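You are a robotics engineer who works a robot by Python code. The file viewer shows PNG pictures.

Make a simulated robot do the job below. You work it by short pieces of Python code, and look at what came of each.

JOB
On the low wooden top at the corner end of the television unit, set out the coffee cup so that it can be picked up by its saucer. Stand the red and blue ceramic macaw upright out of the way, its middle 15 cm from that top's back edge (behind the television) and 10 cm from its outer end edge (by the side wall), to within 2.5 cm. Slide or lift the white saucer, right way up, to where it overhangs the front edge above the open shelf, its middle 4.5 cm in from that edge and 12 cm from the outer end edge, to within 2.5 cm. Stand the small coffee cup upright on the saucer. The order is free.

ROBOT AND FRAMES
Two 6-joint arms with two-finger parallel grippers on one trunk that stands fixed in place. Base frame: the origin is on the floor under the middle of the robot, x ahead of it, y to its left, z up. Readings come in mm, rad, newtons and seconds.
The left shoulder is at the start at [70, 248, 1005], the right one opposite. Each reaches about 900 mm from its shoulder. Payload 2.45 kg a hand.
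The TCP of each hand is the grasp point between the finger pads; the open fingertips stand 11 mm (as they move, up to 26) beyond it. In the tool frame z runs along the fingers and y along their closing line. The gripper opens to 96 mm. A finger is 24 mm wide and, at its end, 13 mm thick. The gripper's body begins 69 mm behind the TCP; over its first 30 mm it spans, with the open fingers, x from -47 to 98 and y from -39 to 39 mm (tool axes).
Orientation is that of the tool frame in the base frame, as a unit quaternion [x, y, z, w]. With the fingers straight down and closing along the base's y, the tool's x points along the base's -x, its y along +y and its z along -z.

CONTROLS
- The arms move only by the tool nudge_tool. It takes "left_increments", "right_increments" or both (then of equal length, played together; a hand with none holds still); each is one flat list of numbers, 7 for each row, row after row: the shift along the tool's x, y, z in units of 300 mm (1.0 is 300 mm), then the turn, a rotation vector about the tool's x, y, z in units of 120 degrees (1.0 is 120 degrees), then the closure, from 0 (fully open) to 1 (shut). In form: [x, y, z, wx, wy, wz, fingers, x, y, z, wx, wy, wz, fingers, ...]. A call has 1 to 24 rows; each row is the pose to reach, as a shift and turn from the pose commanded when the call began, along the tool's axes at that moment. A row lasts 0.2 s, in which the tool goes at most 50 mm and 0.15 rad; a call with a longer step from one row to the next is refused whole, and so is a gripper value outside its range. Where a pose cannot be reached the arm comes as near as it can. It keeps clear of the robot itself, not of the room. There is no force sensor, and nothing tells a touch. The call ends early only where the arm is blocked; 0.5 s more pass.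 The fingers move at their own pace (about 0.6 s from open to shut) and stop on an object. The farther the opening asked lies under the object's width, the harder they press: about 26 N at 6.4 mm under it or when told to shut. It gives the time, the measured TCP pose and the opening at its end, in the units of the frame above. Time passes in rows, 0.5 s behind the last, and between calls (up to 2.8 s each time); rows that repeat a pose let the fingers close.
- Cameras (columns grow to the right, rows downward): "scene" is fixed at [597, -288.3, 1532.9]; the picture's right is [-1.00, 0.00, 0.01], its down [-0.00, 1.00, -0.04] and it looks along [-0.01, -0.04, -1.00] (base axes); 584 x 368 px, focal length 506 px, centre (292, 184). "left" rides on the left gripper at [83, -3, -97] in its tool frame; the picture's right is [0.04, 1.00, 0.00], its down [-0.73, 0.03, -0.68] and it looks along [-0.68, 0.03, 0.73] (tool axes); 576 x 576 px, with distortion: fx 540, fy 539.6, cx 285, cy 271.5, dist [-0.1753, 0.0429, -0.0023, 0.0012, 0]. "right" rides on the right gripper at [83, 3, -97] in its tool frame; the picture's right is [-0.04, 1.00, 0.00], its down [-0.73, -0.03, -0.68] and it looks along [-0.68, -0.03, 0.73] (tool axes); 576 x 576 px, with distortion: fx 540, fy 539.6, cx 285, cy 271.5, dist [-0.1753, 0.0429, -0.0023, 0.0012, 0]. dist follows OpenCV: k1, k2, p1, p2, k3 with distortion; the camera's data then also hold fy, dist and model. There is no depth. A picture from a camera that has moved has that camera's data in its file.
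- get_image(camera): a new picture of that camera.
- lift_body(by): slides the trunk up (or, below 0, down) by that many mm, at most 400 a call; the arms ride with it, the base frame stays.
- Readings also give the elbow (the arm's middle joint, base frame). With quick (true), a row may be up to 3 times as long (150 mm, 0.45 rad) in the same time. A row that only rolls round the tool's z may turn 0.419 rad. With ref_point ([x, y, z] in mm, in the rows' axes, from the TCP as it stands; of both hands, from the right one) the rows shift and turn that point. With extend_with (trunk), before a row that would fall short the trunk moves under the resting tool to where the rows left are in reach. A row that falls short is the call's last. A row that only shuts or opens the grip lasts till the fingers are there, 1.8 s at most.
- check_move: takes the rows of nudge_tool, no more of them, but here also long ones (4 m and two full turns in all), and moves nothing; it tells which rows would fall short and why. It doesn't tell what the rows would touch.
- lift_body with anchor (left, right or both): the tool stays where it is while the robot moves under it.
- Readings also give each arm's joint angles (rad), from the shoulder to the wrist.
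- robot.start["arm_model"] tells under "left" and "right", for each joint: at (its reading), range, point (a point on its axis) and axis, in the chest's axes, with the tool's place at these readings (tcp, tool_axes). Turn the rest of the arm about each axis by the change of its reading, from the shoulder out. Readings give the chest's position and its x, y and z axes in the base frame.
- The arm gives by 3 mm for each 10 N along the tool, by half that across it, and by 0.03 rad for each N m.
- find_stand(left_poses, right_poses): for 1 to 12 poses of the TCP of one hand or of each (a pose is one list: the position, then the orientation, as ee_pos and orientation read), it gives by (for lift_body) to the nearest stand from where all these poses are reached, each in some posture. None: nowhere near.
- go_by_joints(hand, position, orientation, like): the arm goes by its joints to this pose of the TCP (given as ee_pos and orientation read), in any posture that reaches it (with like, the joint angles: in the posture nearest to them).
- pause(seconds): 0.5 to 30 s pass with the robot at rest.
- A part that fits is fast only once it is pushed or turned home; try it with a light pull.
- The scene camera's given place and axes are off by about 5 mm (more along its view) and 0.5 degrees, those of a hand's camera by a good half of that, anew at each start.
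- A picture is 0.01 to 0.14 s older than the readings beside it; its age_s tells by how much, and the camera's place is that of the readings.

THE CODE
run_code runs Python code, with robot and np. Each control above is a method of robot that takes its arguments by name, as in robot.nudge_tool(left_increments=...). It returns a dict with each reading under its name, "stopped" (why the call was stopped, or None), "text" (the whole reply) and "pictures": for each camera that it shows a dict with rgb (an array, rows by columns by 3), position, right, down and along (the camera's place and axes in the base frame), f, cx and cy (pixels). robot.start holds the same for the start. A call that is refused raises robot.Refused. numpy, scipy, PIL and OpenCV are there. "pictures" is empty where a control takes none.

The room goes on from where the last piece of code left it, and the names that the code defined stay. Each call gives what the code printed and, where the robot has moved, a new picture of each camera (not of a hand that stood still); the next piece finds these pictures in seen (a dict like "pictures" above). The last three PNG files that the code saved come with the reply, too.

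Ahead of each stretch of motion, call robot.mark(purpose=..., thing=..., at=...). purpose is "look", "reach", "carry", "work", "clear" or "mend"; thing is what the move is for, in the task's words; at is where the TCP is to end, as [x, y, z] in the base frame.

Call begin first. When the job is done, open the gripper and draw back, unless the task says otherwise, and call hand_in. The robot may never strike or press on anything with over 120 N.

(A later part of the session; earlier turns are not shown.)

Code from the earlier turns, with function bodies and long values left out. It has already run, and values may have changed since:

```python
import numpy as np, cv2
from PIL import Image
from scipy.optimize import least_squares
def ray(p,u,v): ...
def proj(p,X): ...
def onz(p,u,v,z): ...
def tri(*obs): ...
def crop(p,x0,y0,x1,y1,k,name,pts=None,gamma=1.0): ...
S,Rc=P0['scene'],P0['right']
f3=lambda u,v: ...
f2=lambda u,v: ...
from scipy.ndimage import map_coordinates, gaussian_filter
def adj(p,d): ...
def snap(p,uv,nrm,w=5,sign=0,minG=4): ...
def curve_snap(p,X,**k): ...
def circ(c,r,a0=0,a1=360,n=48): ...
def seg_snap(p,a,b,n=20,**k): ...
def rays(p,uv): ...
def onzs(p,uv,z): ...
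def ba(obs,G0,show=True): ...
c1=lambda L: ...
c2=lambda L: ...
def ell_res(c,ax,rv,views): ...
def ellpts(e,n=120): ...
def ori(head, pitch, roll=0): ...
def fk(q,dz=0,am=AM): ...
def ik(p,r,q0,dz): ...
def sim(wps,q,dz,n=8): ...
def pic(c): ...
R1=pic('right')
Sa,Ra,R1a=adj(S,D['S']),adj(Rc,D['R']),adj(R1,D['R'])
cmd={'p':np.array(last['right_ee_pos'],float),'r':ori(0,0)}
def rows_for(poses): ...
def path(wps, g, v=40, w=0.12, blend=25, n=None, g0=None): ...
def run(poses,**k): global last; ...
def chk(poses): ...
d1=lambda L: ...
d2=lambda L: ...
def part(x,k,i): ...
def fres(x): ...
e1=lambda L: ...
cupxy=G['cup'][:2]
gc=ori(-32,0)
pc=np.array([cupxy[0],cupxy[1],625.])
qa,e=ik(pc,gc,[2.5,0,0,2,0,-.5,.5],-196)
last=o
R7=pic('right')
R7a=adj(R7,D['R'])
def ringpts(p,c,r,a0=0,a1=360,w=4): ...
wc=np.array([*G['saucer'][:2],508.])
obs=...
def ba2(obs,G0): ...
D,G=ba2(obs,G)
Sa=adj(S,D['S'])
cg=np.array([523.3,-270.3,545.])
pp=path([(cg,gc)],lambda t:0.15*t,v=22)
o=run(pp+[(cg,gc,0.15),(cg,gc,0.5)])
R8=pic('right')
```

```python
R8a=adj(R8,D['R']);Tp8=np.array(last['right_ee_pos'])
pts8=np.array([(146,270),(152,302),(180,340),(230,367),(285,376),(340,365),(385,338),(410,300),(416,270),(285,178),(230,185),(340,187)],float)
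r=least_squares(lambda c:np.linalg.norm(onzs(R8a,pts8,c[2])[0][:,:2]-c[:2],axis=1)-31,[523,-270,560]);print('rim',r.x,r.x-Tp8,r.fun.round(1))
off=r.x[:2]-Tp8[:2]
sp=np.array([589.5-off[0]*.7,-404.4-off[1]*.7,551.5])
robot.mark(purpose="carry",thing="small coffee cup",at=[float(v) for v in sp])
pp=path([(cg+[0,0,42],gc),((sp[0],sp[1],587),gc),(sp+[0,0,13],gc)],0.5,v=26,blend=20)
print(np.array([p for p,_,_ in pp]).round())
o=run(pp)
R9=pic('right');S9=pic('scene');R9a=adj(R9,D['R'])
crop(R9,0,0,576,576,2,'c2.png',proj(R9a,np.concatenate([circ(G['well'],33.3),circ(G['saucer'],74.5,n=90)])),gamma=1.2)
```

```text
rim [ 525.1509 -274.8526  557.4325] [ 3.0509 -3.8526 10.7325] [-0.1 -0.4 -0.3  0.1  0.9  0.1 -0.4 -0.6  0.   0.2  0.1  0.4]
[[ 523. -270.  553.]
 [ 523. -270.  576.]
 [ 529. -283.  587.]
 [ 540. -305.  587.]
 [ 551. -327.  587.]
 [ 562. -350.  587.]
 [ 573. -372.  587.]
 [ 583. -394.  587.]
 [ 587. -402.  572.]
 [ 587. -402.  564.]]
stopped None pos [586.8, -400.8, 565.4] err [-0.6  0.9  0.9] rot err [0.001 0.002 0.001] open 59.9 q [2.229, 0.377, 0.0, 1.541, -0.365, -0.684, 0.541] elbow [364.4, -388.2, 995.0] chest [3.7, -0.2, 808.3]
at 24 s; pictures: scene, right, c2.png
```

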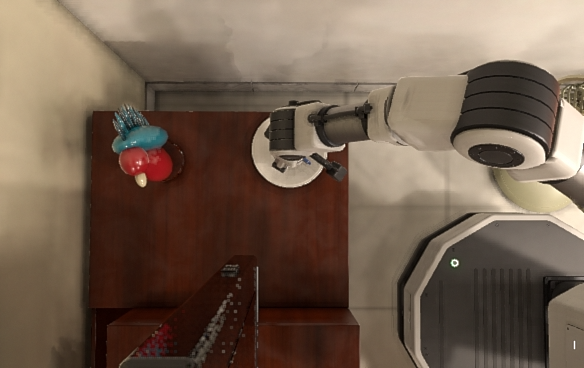

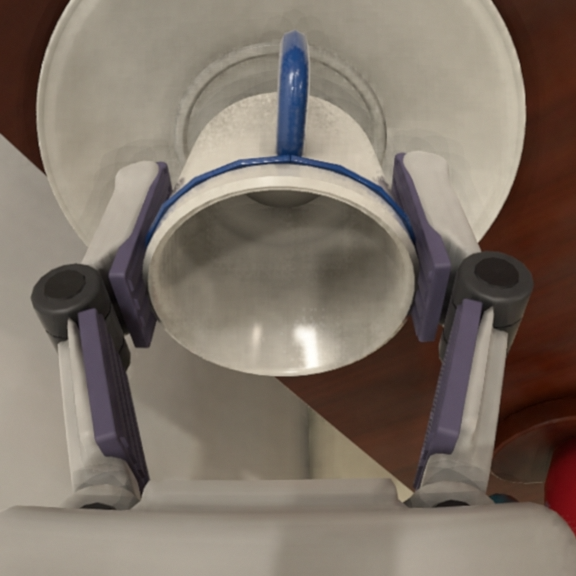

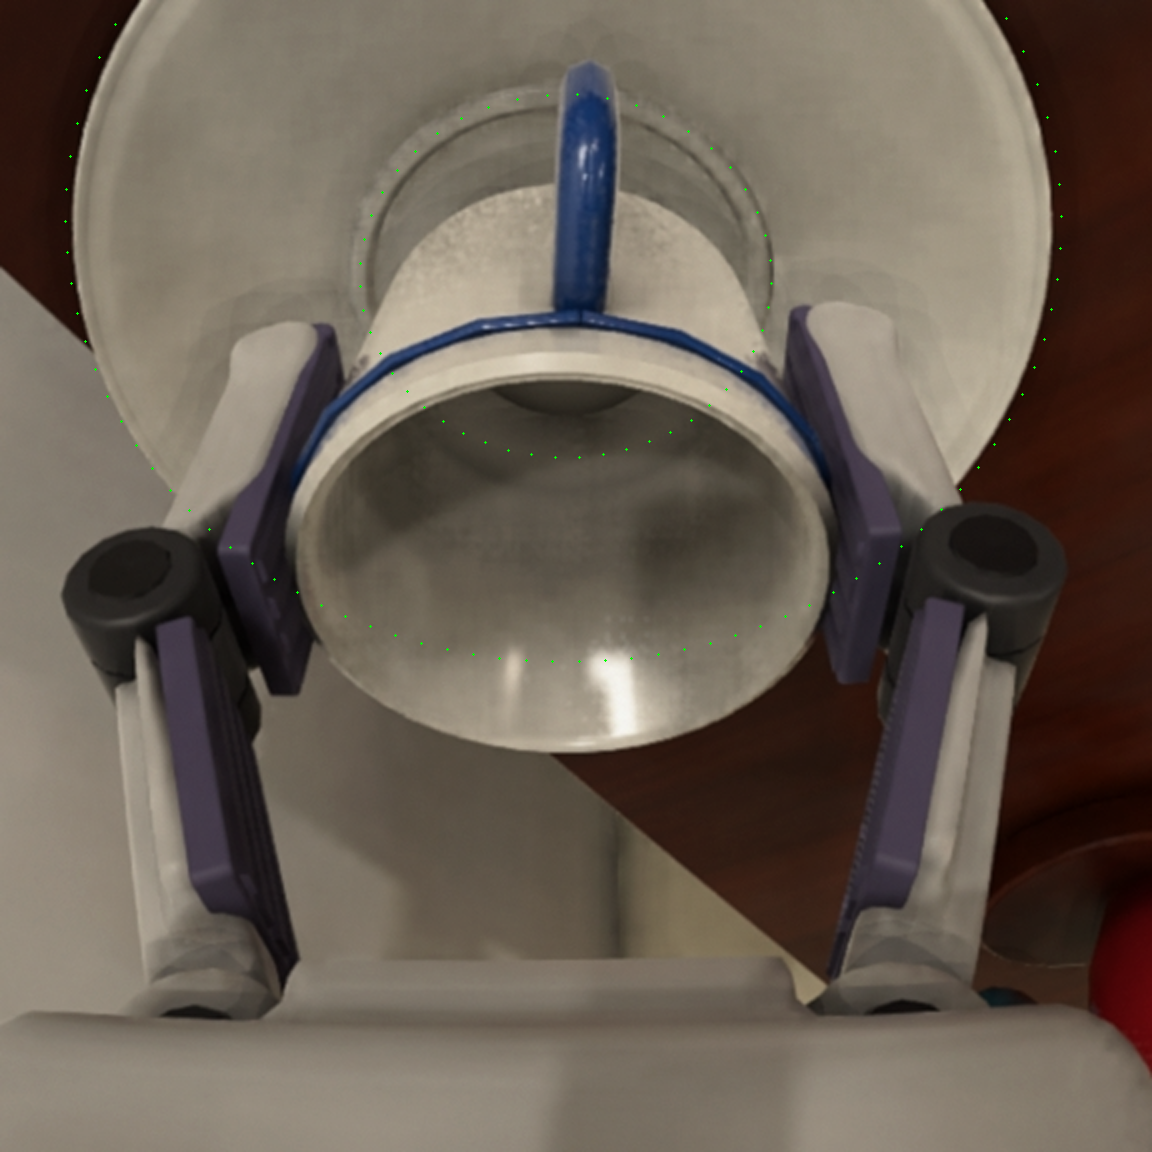

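```python
cS=G['saucer']+[1,-.5,-3,0]
obs.append(('R',R9,'saucer',np.concatenate([curve_snap(R9a,circ(cS,74.8,40,95,12),w=6),curve_snap(R9a,circ(cS,74.8,-160,-100,12),w=6)])))
obs.append(('R',R9,'outer',np.concatenate([seg_snap(R9,(6,138),(40,169),n=6,w=4),seg_snap(R9,(285,384),(385,467),n=12,w=4)])))
R8a=adj(R8,D['R'])
obs.append(('R',R8,'front',np.array([(6,145),(50,107),(100,64),(150,22)],float)))
obs.pop()
crop(R9,0,0,576,576,2,'c2.png',np.concatenate([o[3] for o in obs if o[1] is R9]),gamma=.8)
D,G=ba2(obs,G);Sa=adj(S,D['S']);R9a=adj(R9,D['R'])
r=least_squares(lambda c:np.linalg.norm(onzs(R9a,pts8,c[2])[0][:,:2]-c[:2],axis=1)-G['cup'][3],[590,-404,578]);print('rim',r.x,r.x-np.array(last['right_ee_pos']))
# ring seen close, concentric with the saucer
rp=np.array([f2(*a) for a in [(369,290),(372,240),(390,190),(425,152),(470,122),(520,108),(650,125),(700,155),(745,200),(772,265)]])
r=least_squares(lambda c:np.linalg.norm(onzs(R9a,rp,c[0])[0][:,:2]-G['saucer'][:2],axis=1)-c[1],[507,33]);print('ring z,r',r.x,r.fun.round(1))
```

```text
{'S': array([-2.5726, -1.5144, 16.8101,  0.0035,  0.0041, -0.0066]), 'R': array([ 0.3689, -0.4512, -3.2842, -0.0001, -0.002 , -0.0015])}
tab [ 500.993  469.544  984.774 -483.142    0.004] +- [3.18 1.62 2.5  1.74 0.  ]
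saucer [ 588.414 -404.827  521.547   74.769] +- [1.61 1.62 3.15 0.25]
cup [ 522.252 -270.174  560.052   31.076] +- [1.79 1.77 3.13 0.18]
well [ 590.108 -405.722  506.695   33.441] +- [1.65 1.63 3.18 0.17]
[('S', 'front', 0.27), ('S', 'outer', 0.15), ('S', 'outer', 0.42), ('S', 'outer', 0.14), ('S', 'back', 0.4), ('R', 'outer', 0.34), ('R', 'outer', 0.13), ('R', 'back', 0.59), ('R', 'front', 1.01), ('S', 'saucer', 0.22), ('R', 'saucer', 0.31), ('R', 'cup', 0.56), ('S', 'cup', 0.26), ('R', 'outer', 0.28), ('R', 'outer', 0.19), ('R', 'front', 1.14), ('R', 'saucer', 0.23), ('R', 'cup', 0.33), ('R', 'cup', 0.38), ('R', 'saucer', 0.4), ('R', 'outer', 0.23), ('R', 'front', 1.58), ('S', 'well', 0.65), ('R', 'well', 1.24), ('R', 'well', 1.63), ('R', 'well', 1.31), ('R', 'saucer', 0.4), ('R', 'outer', 0.2)]
rim [ 588.9168 -404.296   575.5696] [ 2.1168 -3.496  10.1696]
ring z,r [510.3122  32.1614] [-1.2 -0.8 -0.1 -0.1  0.2 -0.  -0.3 -0.1  0.8  1.8]
at 24 s; pictures: c2.png
```

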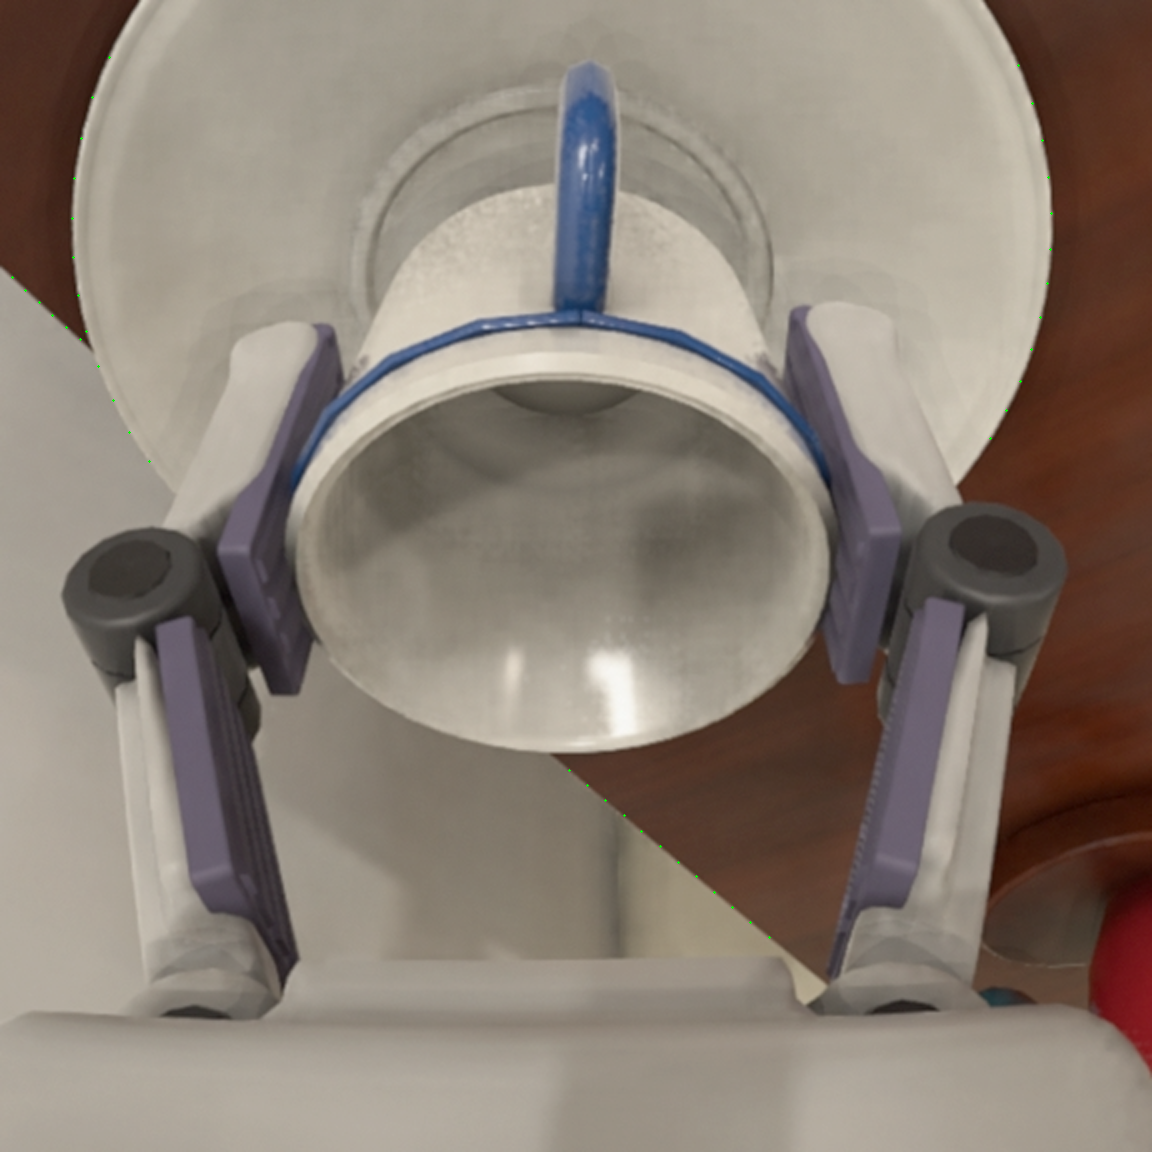

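```python
sp2=np.array([sp[0],sp[1]-.5,551.0])
robot.mark(purpose="carry",thing="small coffee cup",at=[float(v) for v in sp2])
o=run(path([(sp2,gc)],0.5,n=5))
R10=pic('right');R10a=adj(R10,D['R'])
Image.fromarray(np.hstack([R9['rgb'],R10['rgb']])).save('c2.png')
```

```text
stopped None pos [586.3, -401.2, 553.1] err [-1.1  1.   2.1] rot err [ 0.002 -0.001  0.001] open 59.9 q [2.203, 0.377, 0.0, 1.539, -0.363, -0.66, 0.539] elbow [369.9, -384.4, 990.8] chest [3.5, -0.1, 808.4]
at 25 s; pictures: scene, right, c2.png
```

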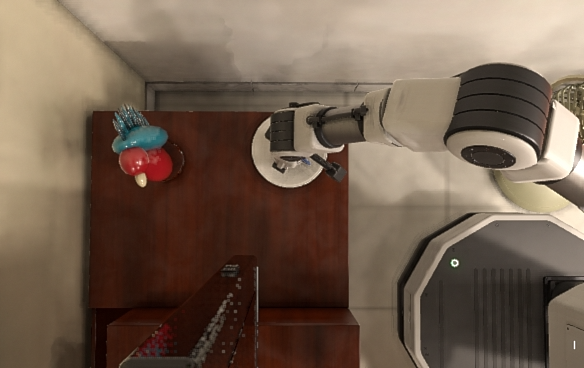

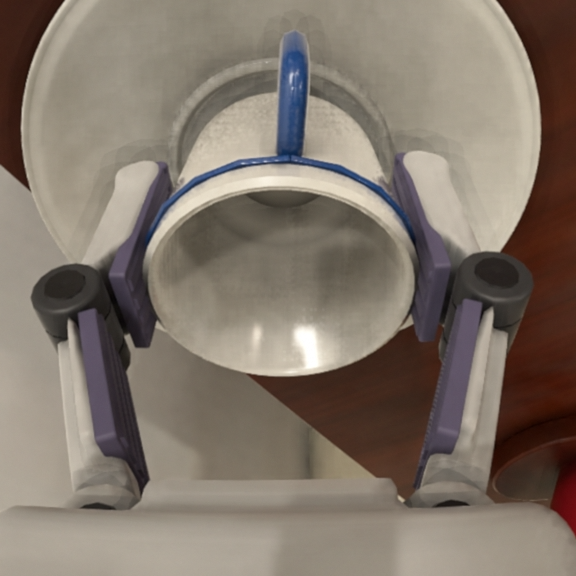

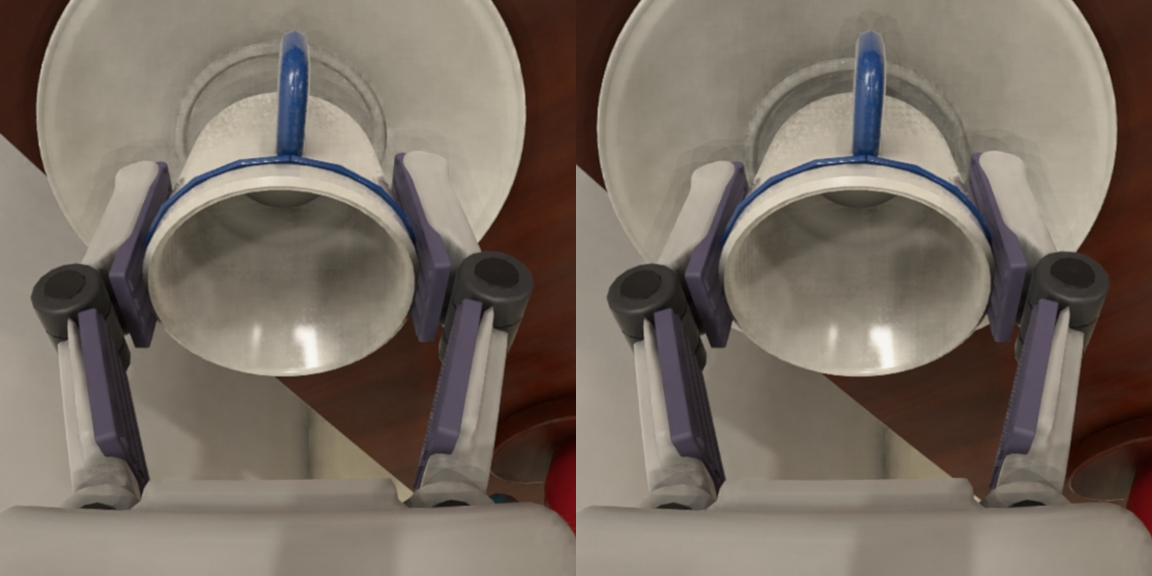

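```python
sc=np.array([588.6,-404.8]);tg=np.array([514.4,-363.9]);u=(sc-tg)/np.linalg.norm(sc-tg);hp=np.degrees(np.arctan2(u[1],u[0]));gpush=ori(hp,0)
cl=0.19
p0=np.array([*(sc+85*u),524.0])
robot.mark(purpose="clear",thing="small coffee cup",at=[float(v) for v in sp2])
o=run([(sp2,gc,cl)])
robot.mark(purpose="reach",thing="white saucer",at=[float(v) for v in p0])
pp=path([((p0[0],p0[1],555),gpush),(p0,gpush)],cl,v=19,blend=14)
print(np.array([[np.dot(p[:2]-sc,u),p[2]] for p,_,_ in pp]).round())
chk(pp)
if o['right_opening']>74: o=run(pp)
R11=pic('right');S11=pic('scene');R11a=adj(R11,D['R'])
crop(R11,0,0,576,576,2,'c2.png',proj(R11a,np.concatenate([circ(G['saucer'],74.8,-100,40,n=90)])),gamma=.8)
```

```text
stopped None pos [587.0, -402.6, 551.5] err [-0.4 -0.4  0.5] rot err [0.001 0.004 0.001] open 77.8 q [2.201, 0.377, 0.0, 1.538, -0.361, -0.66, 0.538] elbow [370.0, -388.1, 989.5] chest [3.7, -0.1, 808.3]
[[  3. 551.]
 [ 20. 552.]
 [ 39. 553.]
 [ 57. 554.]
 [ 75. 555.]
 [ 85. 547.]
 [ 85. 530.]
 [ 85. 524.]]
8 every row is in reach
stopped None pos [662.4, -446.6, 524.0] err [-0.6 -0.8  0. ] rot err [ 0.     0.002 -0.002] open 77.8 q [1.948, 0.363, 0.0, 1.051, -0.168, -0.878, 0.272] elbow [405.9, -381.9, 910.1] chest [3.9, -0.2, 808.3]
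at 28 s; pictures: scene, right, c2.png
```

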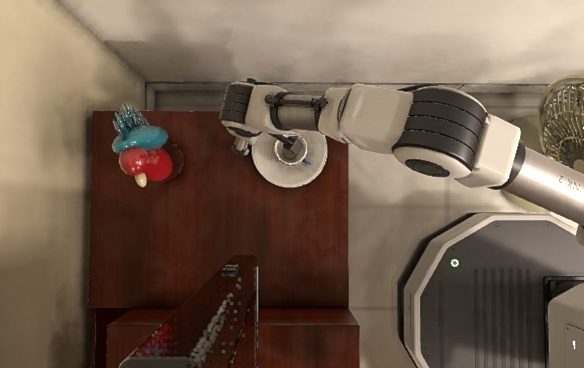

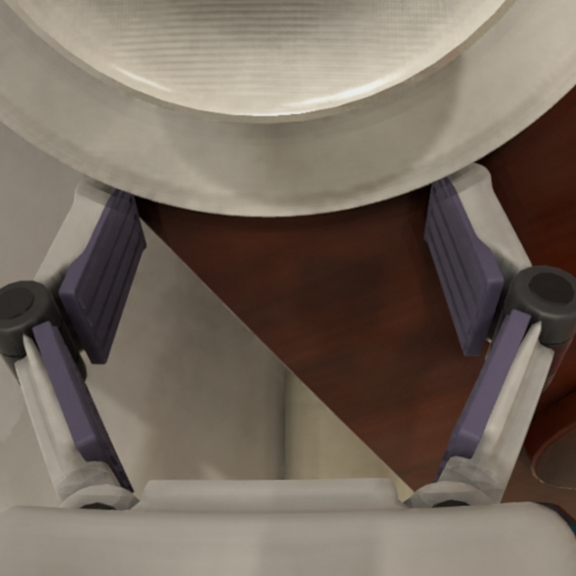

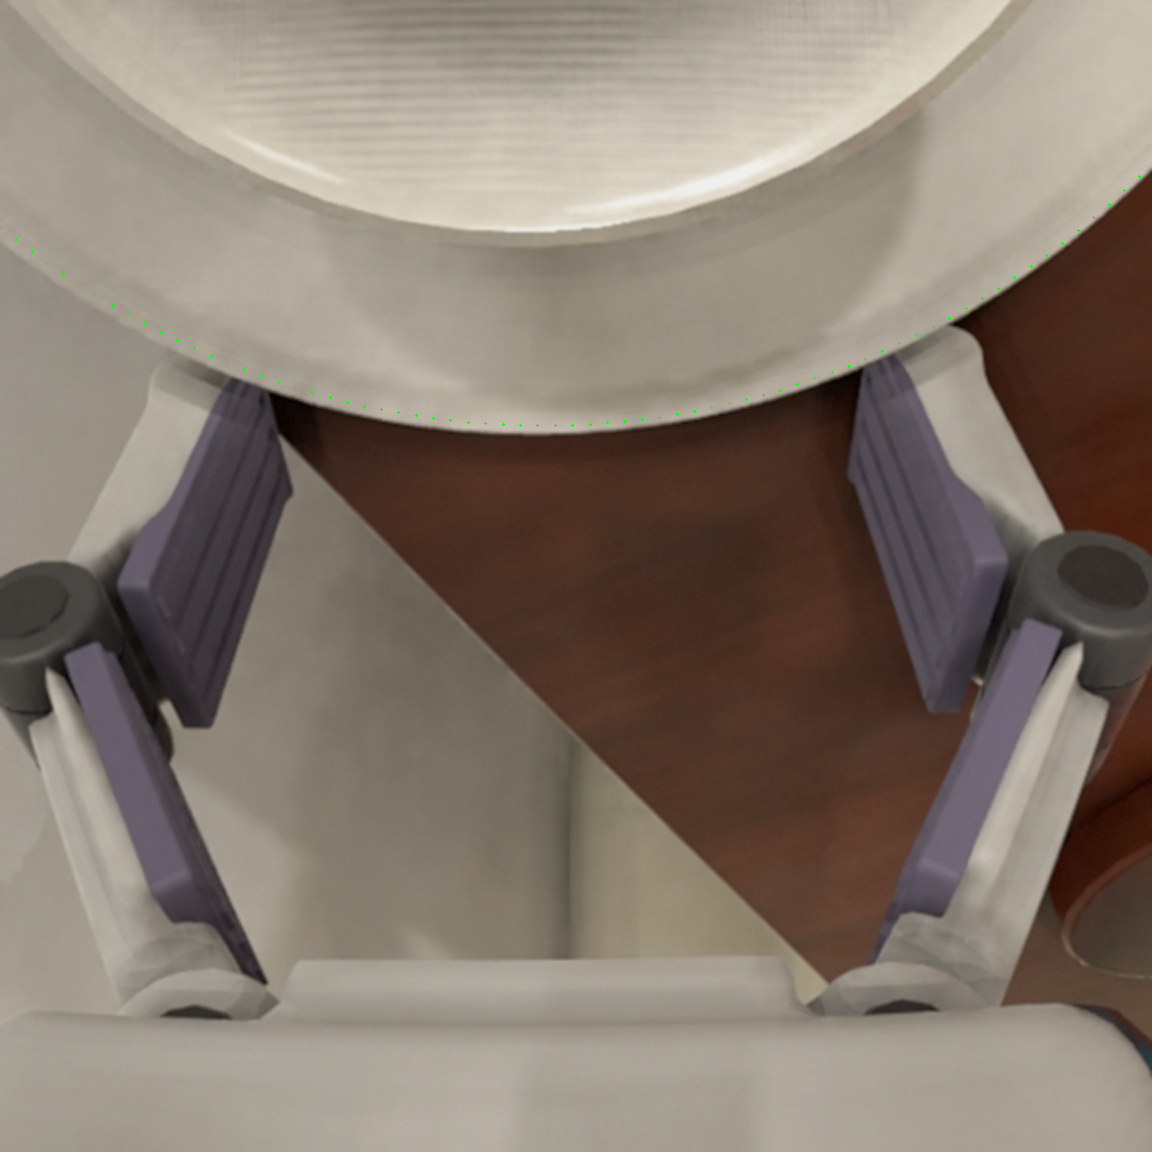

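```python
p1=np.array([*(tg+77*u),524.0])
robot.mark(purpose="work",thing="white saucer",at=[float(v) for v in p1])
o=run(path([(p1,gpush)],cl,n=13))
R12=pic('right');S12=pic('scene');R12a=adj(R12,D['R'])
crop(R12,0,0,576,576,2,'c2.png',proj(R12a,circ([*tg,521.5],74.8,-100,40,n=90)),gamma=.8)
crop(S12,230,90,400,240,7,'c1.png',proj(Sa,circ([*tg,521.5],74.8,n=90)),gamma=.8)
```

```text
stopped None pos [581.8, -401.5, 525.3] err [-0.  -0.4  1.3] rot err [ 0.001 -0.002  0.   ] open 77.9 q [2.154, 0.379, 0.0, 1.55, -0.368, -0.595, 0.49] elbow [379.3, -388.2, 978.6] chest [3.7, -0.1, 808.3]
at 30 s; pictures: scene, right, c2.png, c1.png
```

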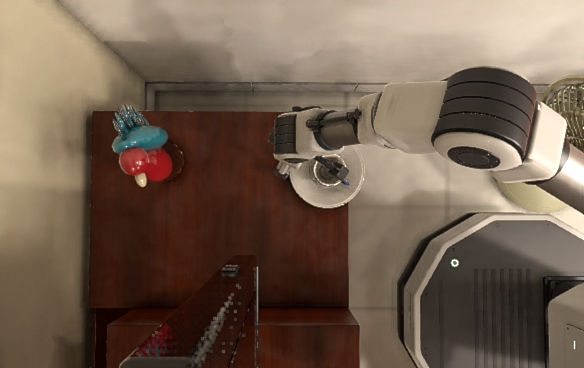

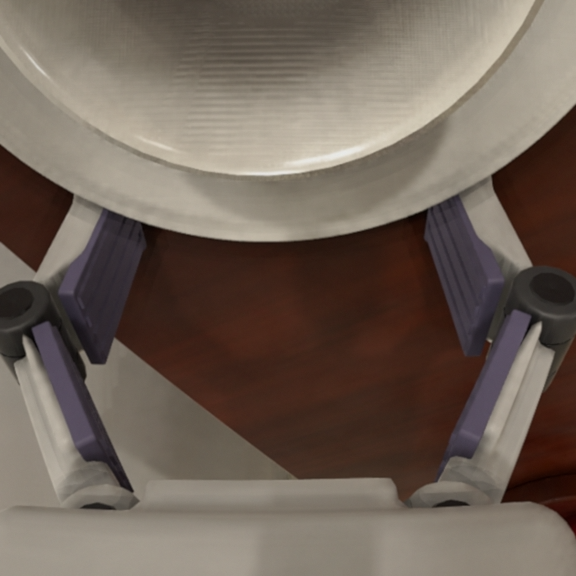

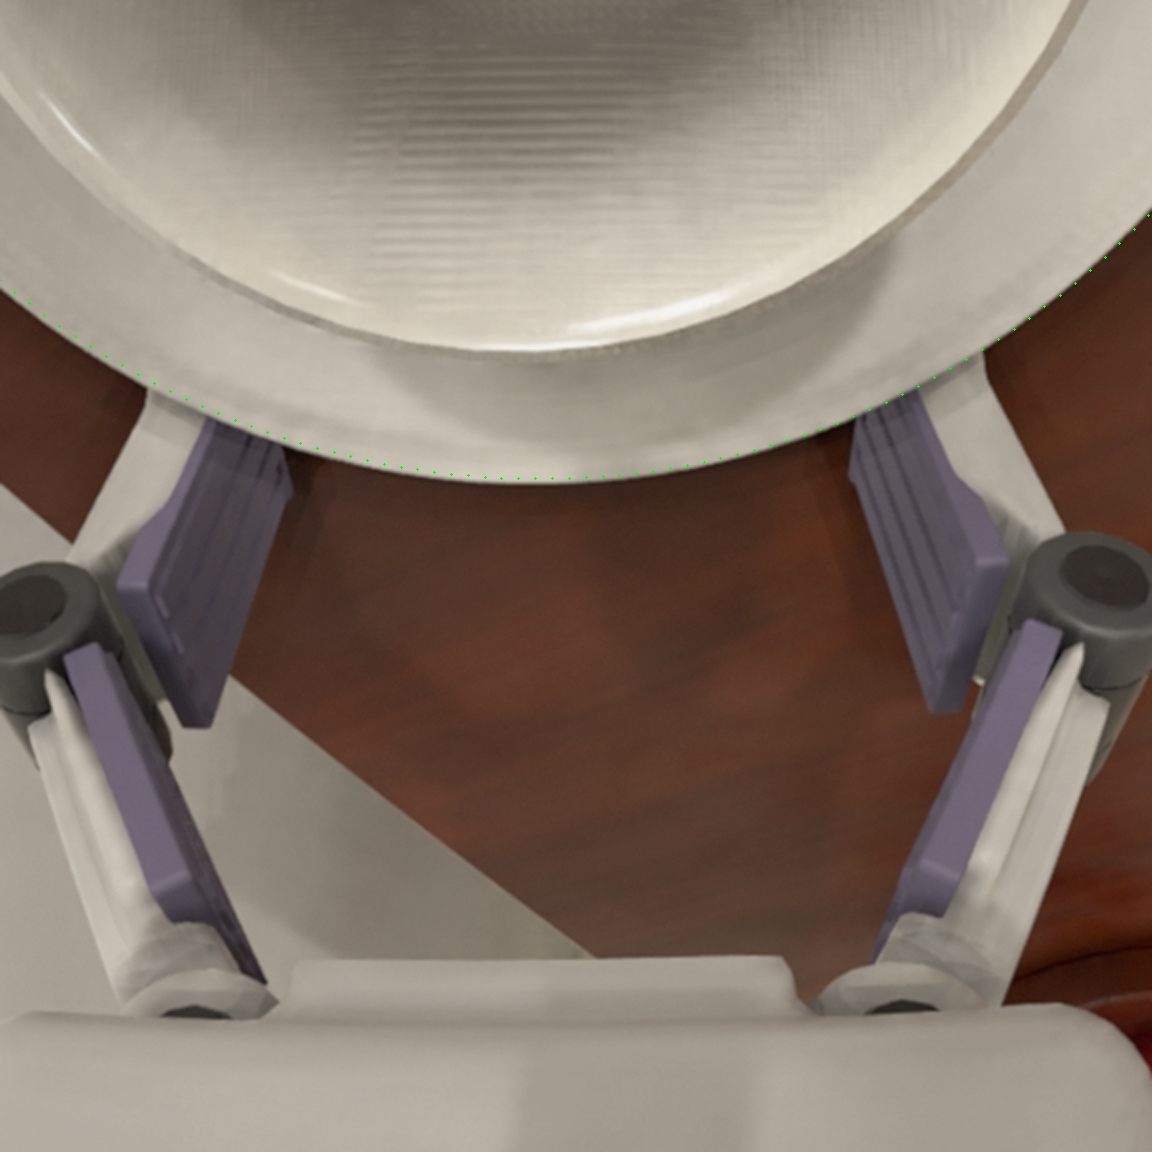

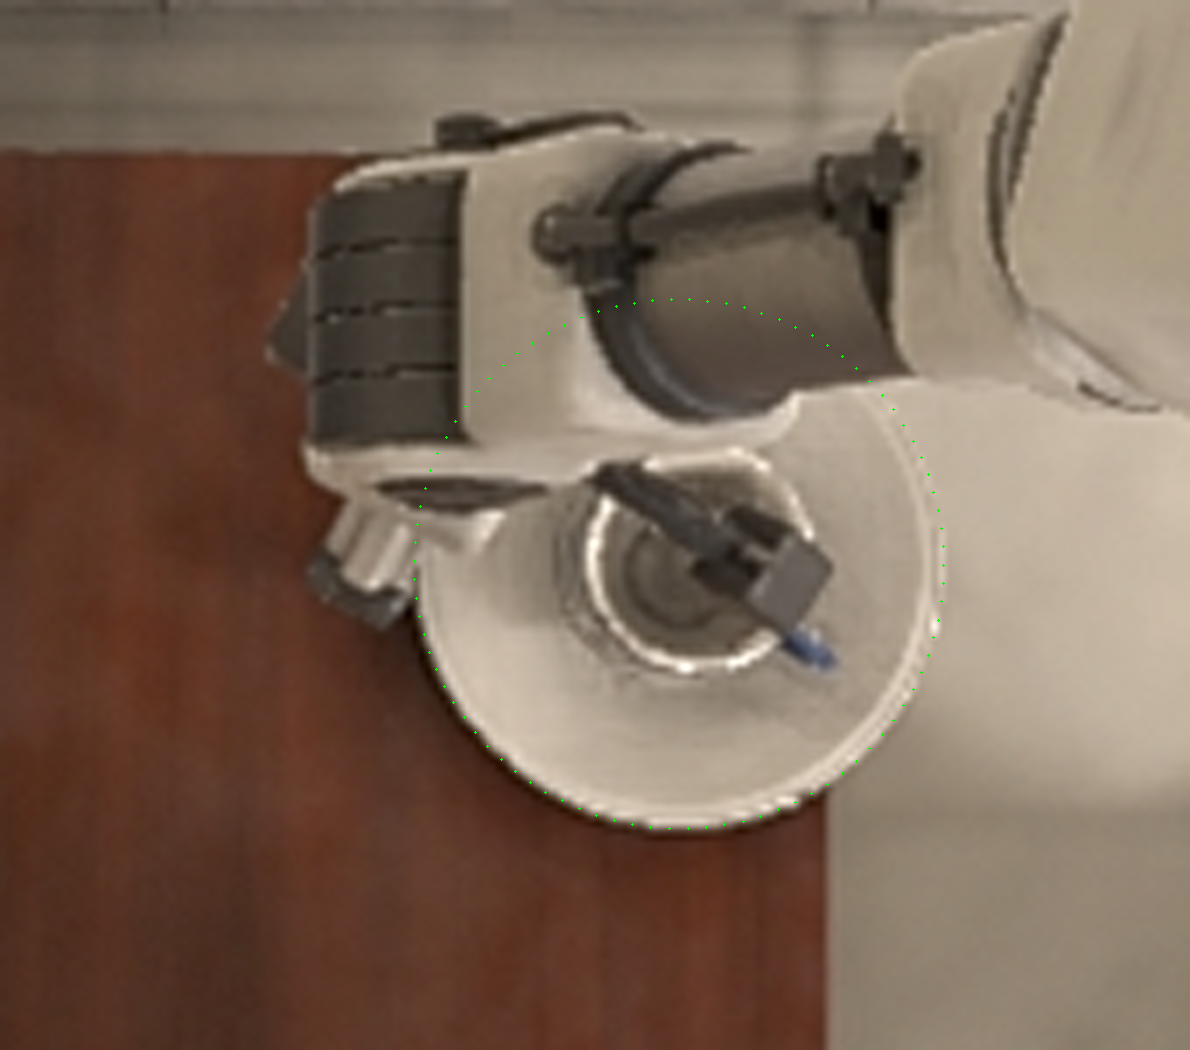

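```python
pb=p1+np.array([*(18*u),3]);pe=np.array([405,-385,730.]);ge=ori(-15,0)
pp=path([(pb,gpush),(pb+[0,0,125],gpush),(pe,ge)],lambda t:cl*float(np.clip((0.5-t)/0.3,0,1)),v=30,blend=10)
q=np.array(last['right_joint angles']);ok=True
for p,r_,g_ in pp:
    q2,e=ik(p,r_,q,-196);print(p.round(),round(g_,2),q2.round(2),round(e,1));ok&=e<1 and abs(q2-q).max()<.35;q=q2
chk(pp);print(ok)
if ok:
    robot.mark(purpose="clear",thing="white saucer",at=[float(v) for v in pe])
    o=run(pp)
    R13=pic('right');S13=pic('scene')
    crop(S13,80,90,400,240,5,'c1.png',gamma=.8)
```

```text
[ 589. -405.  525.] 0.19 [ 2.13  0.37  0.    1.5  -0.34 -0.63  0.46] 0.0
[ 598. -410.  544.] 0.19 [ 2.15  0.38  0.    1.46 -0.33 -0.68  0.44] 0.0
[ 598. -410.  572.] 0.19 [ 2.21  0.38  0.    1.47 -0.34 -0.73  0.45] 0.0
[ 598. -410.  600.] 0.15 [ 2.26  0.38  0.    1.48 -0.34 -0.78  0.45] 0.0
[ 598. -410.  629.] 0.1 [ 2.32  0.38  0.    1.47 -0.35 -0.83  0.45] 0.0
[ 593. -409.  654.] 0.05 [ 2.37  0.38  0.    1.49 -0.36 -0.88  0.46] 0.0
[ 567. -406.  664.] 0.0 [ 2.45  0.41  0.    1.6  -0.42 -0.85  0.48] 0.0
[ 541. -403.  675.] 0.0 [ 2.53  0.44  0.    1.71 -0.49 -0.84  0.51] 0.0
[ 515. -399.  685.] 0.0 [ 2.61  0.47  0.    1.8  -0.56 -0.83  0.54] 0.0
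[ 489. -396.  696.] 0.0 [ 2.69  0.51  0.    1.9  -0.62 -0.84  0.58] 0.0
[ 463. -393.  706.] 0.0 [ 2.77  0.54  0.    1.98 -0.69 -0.86  0.61] 0.0
[ 437. -389.  717.] 0.0 [ 2.86  0.59  0.    2.06 -0.75 -0.89  0.64] 0.0
[ 413. -386.  727.] 0.0 [ 2.94  0.63  0.    2.13 -0.8  -0.94  0.67] 0.0
[ 405. -385.  730.] 0.0 [ 2.97  0.64  0.    2.16 -0.81 -0.95  0.68] 0.1
14 right hand would fall short: row 14 (row 14: joint 1 at its end (1 is at the shoulder); short by 5.0 mm and 0.0 rad; the last pose is in reach with the trunk moved by 50.0 mm; with extend_with the robot looks for a place from which the rows are in reach)
True
stopped None pos [409.9, -386.3, 727.7] err [ 4.9 -1.3 -2.3] rot err [-0.001  0.004 -0.009] open 95.7 q [2.957, 0.627, 0.0, 2.147, -0.794, -0.944, 0.677] elbow [154.3, -472.5, 1103.0] chest [2.4, -0.3, 808.0]
t: 34.2
left_ee_pos: [563.3, 247.1, 780.9]
left_orientation: [0.0, 1.0, 0.0, -0.001]
left_opening: 96.1
left_joint angles: [2.641, -0.002, 0.0, 1.609, 0.0, -1.028, 0.0]
left_elbow: [277.4, 246.8, 1121.7]
right_ee_pos: [409.9, -386.3, 727.7]
right_orientation: [0.135, 0.991, -0.001, -0.002]
right_opening: 95.7
right_joint angles: [2.957, 0.627, 0.0, 2.147, -0.794, -0.944, 0.677]
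right_elbow: [154.3, -472.5, 1103.0]
right hand out of reach, approached as far as the arm can: row 14 (row 14: joint 1 at its end (1 is at the shoulder); short by 5.0 mm and 0.0 rad)
right joints allow a turn about the tool's z of: [2.269, -3.665]
trunk travel left (down, up): [-290.0, 550.0]
chest position: [2.4, -0.3, 808.0]
chest axes: [[1.0, 0.0, -0.0032], [0.0, 1.0, 0.0009], [0.0032, -0.0009, 1.0]]
at 34 s; pictures: scene, right, c1.png
```

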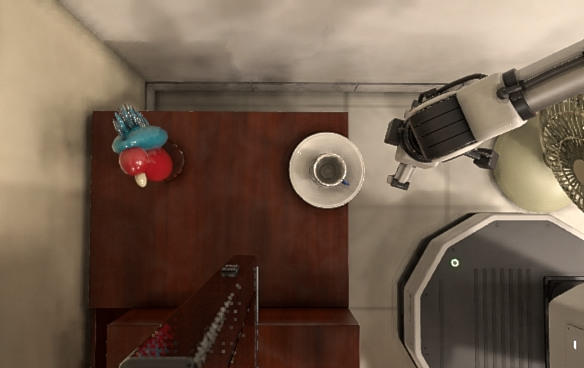

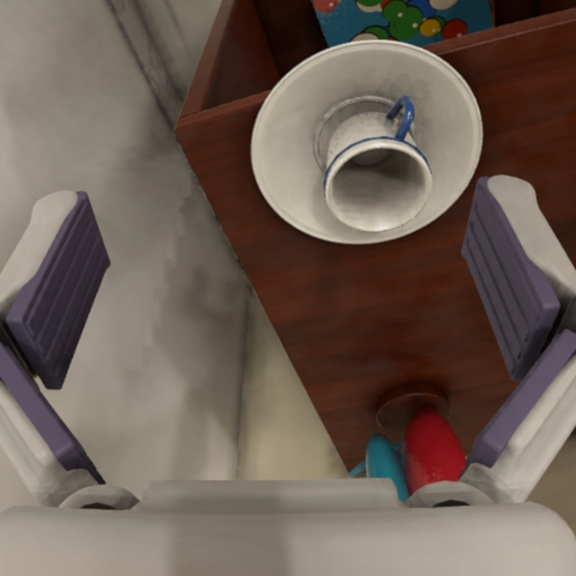

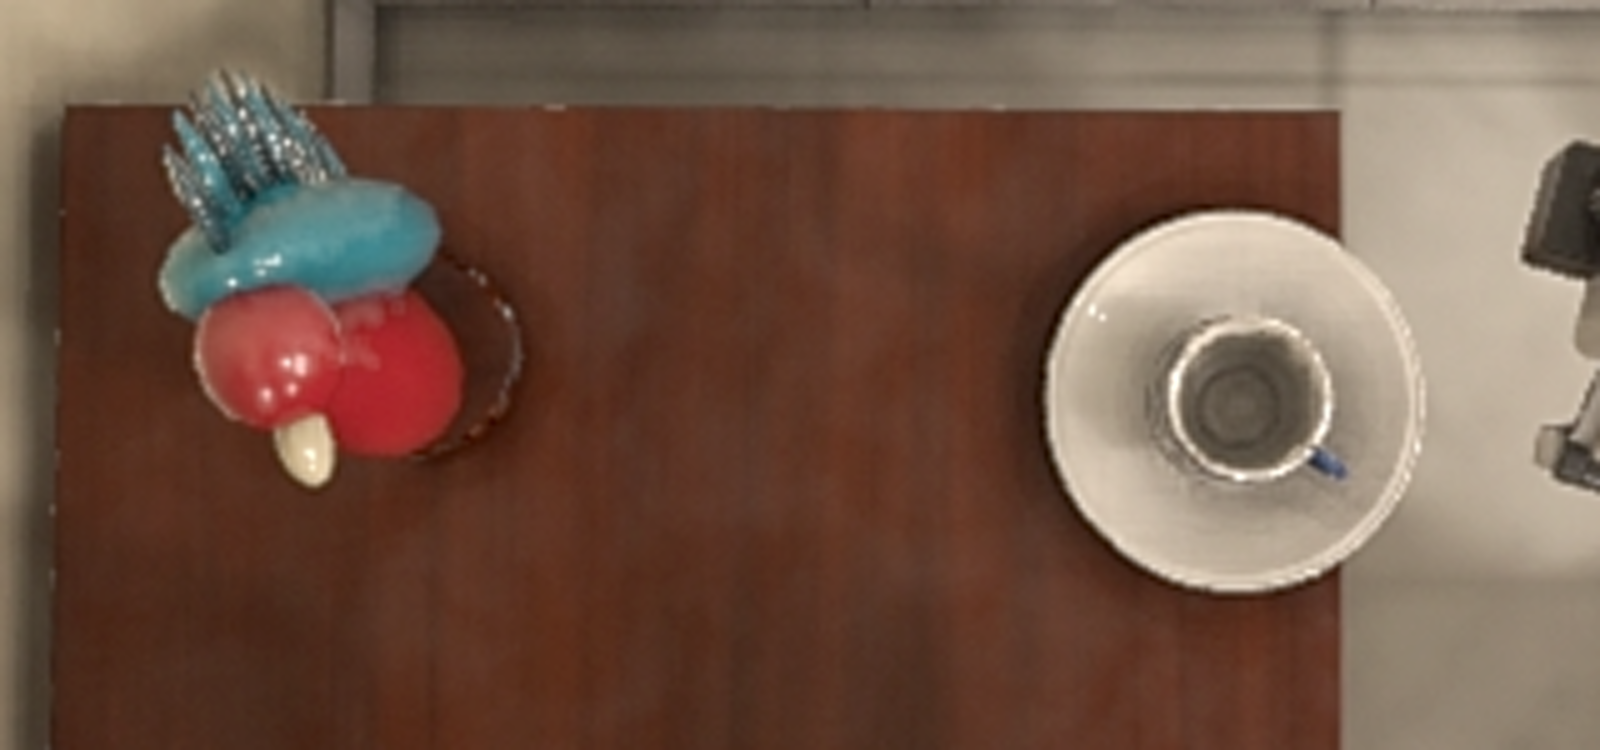

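```python
S14=adj(pic('scene'),D['S']);R14=adj(pic('right'),D['R'])
z,xf,xb,yo,th=G['tab']
def tabxy(X):
    a=X[0]-700;b=X[1]+400;return 700+a*np.cos(th)+b*np.sin(th),-400-a*np.sin(th)+b*np.cos(th)
for nm,p in(('scene',S14),('hand',R14)):
    uv=curve_snap(p,circ([*tg,521.5],74.8),w=4)
    X=onzs(p,uv,521.5)[0][:,:2]
    r=least_squares(lambda c:np.linalg.norm(X-c[:2],axis=1)-c[2],[*tg,75],loss='soft_l1');xx,yy=tabxy(r.x)
    print(nm,'saucer: from front %.1f from end %.1f radius %.1f overhang %.1f'%(xx-xf,yy-yo,r.x[2],r.x[2]-(xx-xf)))
print('cup rim',tri((S14,80+1250.5/5-.5,90+398.5/5-.5),(R14,378,185)),'saucer',r.x[:2].round(1))
bb=onzs(S14,np.array([(80+(a+.5)/5-.5,90+(b+.5)/5-.5) for a,b in [(450,256),(480,276),(508,312),(519,355),(510,392),(480,430),(430,456)]]),516)[0]
r=least_squares(lambda c:np.linalg.norm(bb[:,:2]-c,axis=1)-38.5,[838,-380]);xx,yy=tabxy(r.x);print('macaw: from back %.1f from end %.1f'%(xb-xx,yy-yo))
```

```text
scene saucer: from front 45.2 from end 119.3 radius 74.9 overhang 29.8
hand saucer: from front 45.3 from end 119.8 radius 75.0 overhang 29.7
cup rim (array([ 512.1, -361.8,  562.6]), [0.5, 0.5]) saucer [ 514.7 -364.1]
macaw: from back 148.6 from end 101.7
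at 34 s; pictures: none, as the robot has not moved
```

Request:
hand_in()

```text
Handed in.
```

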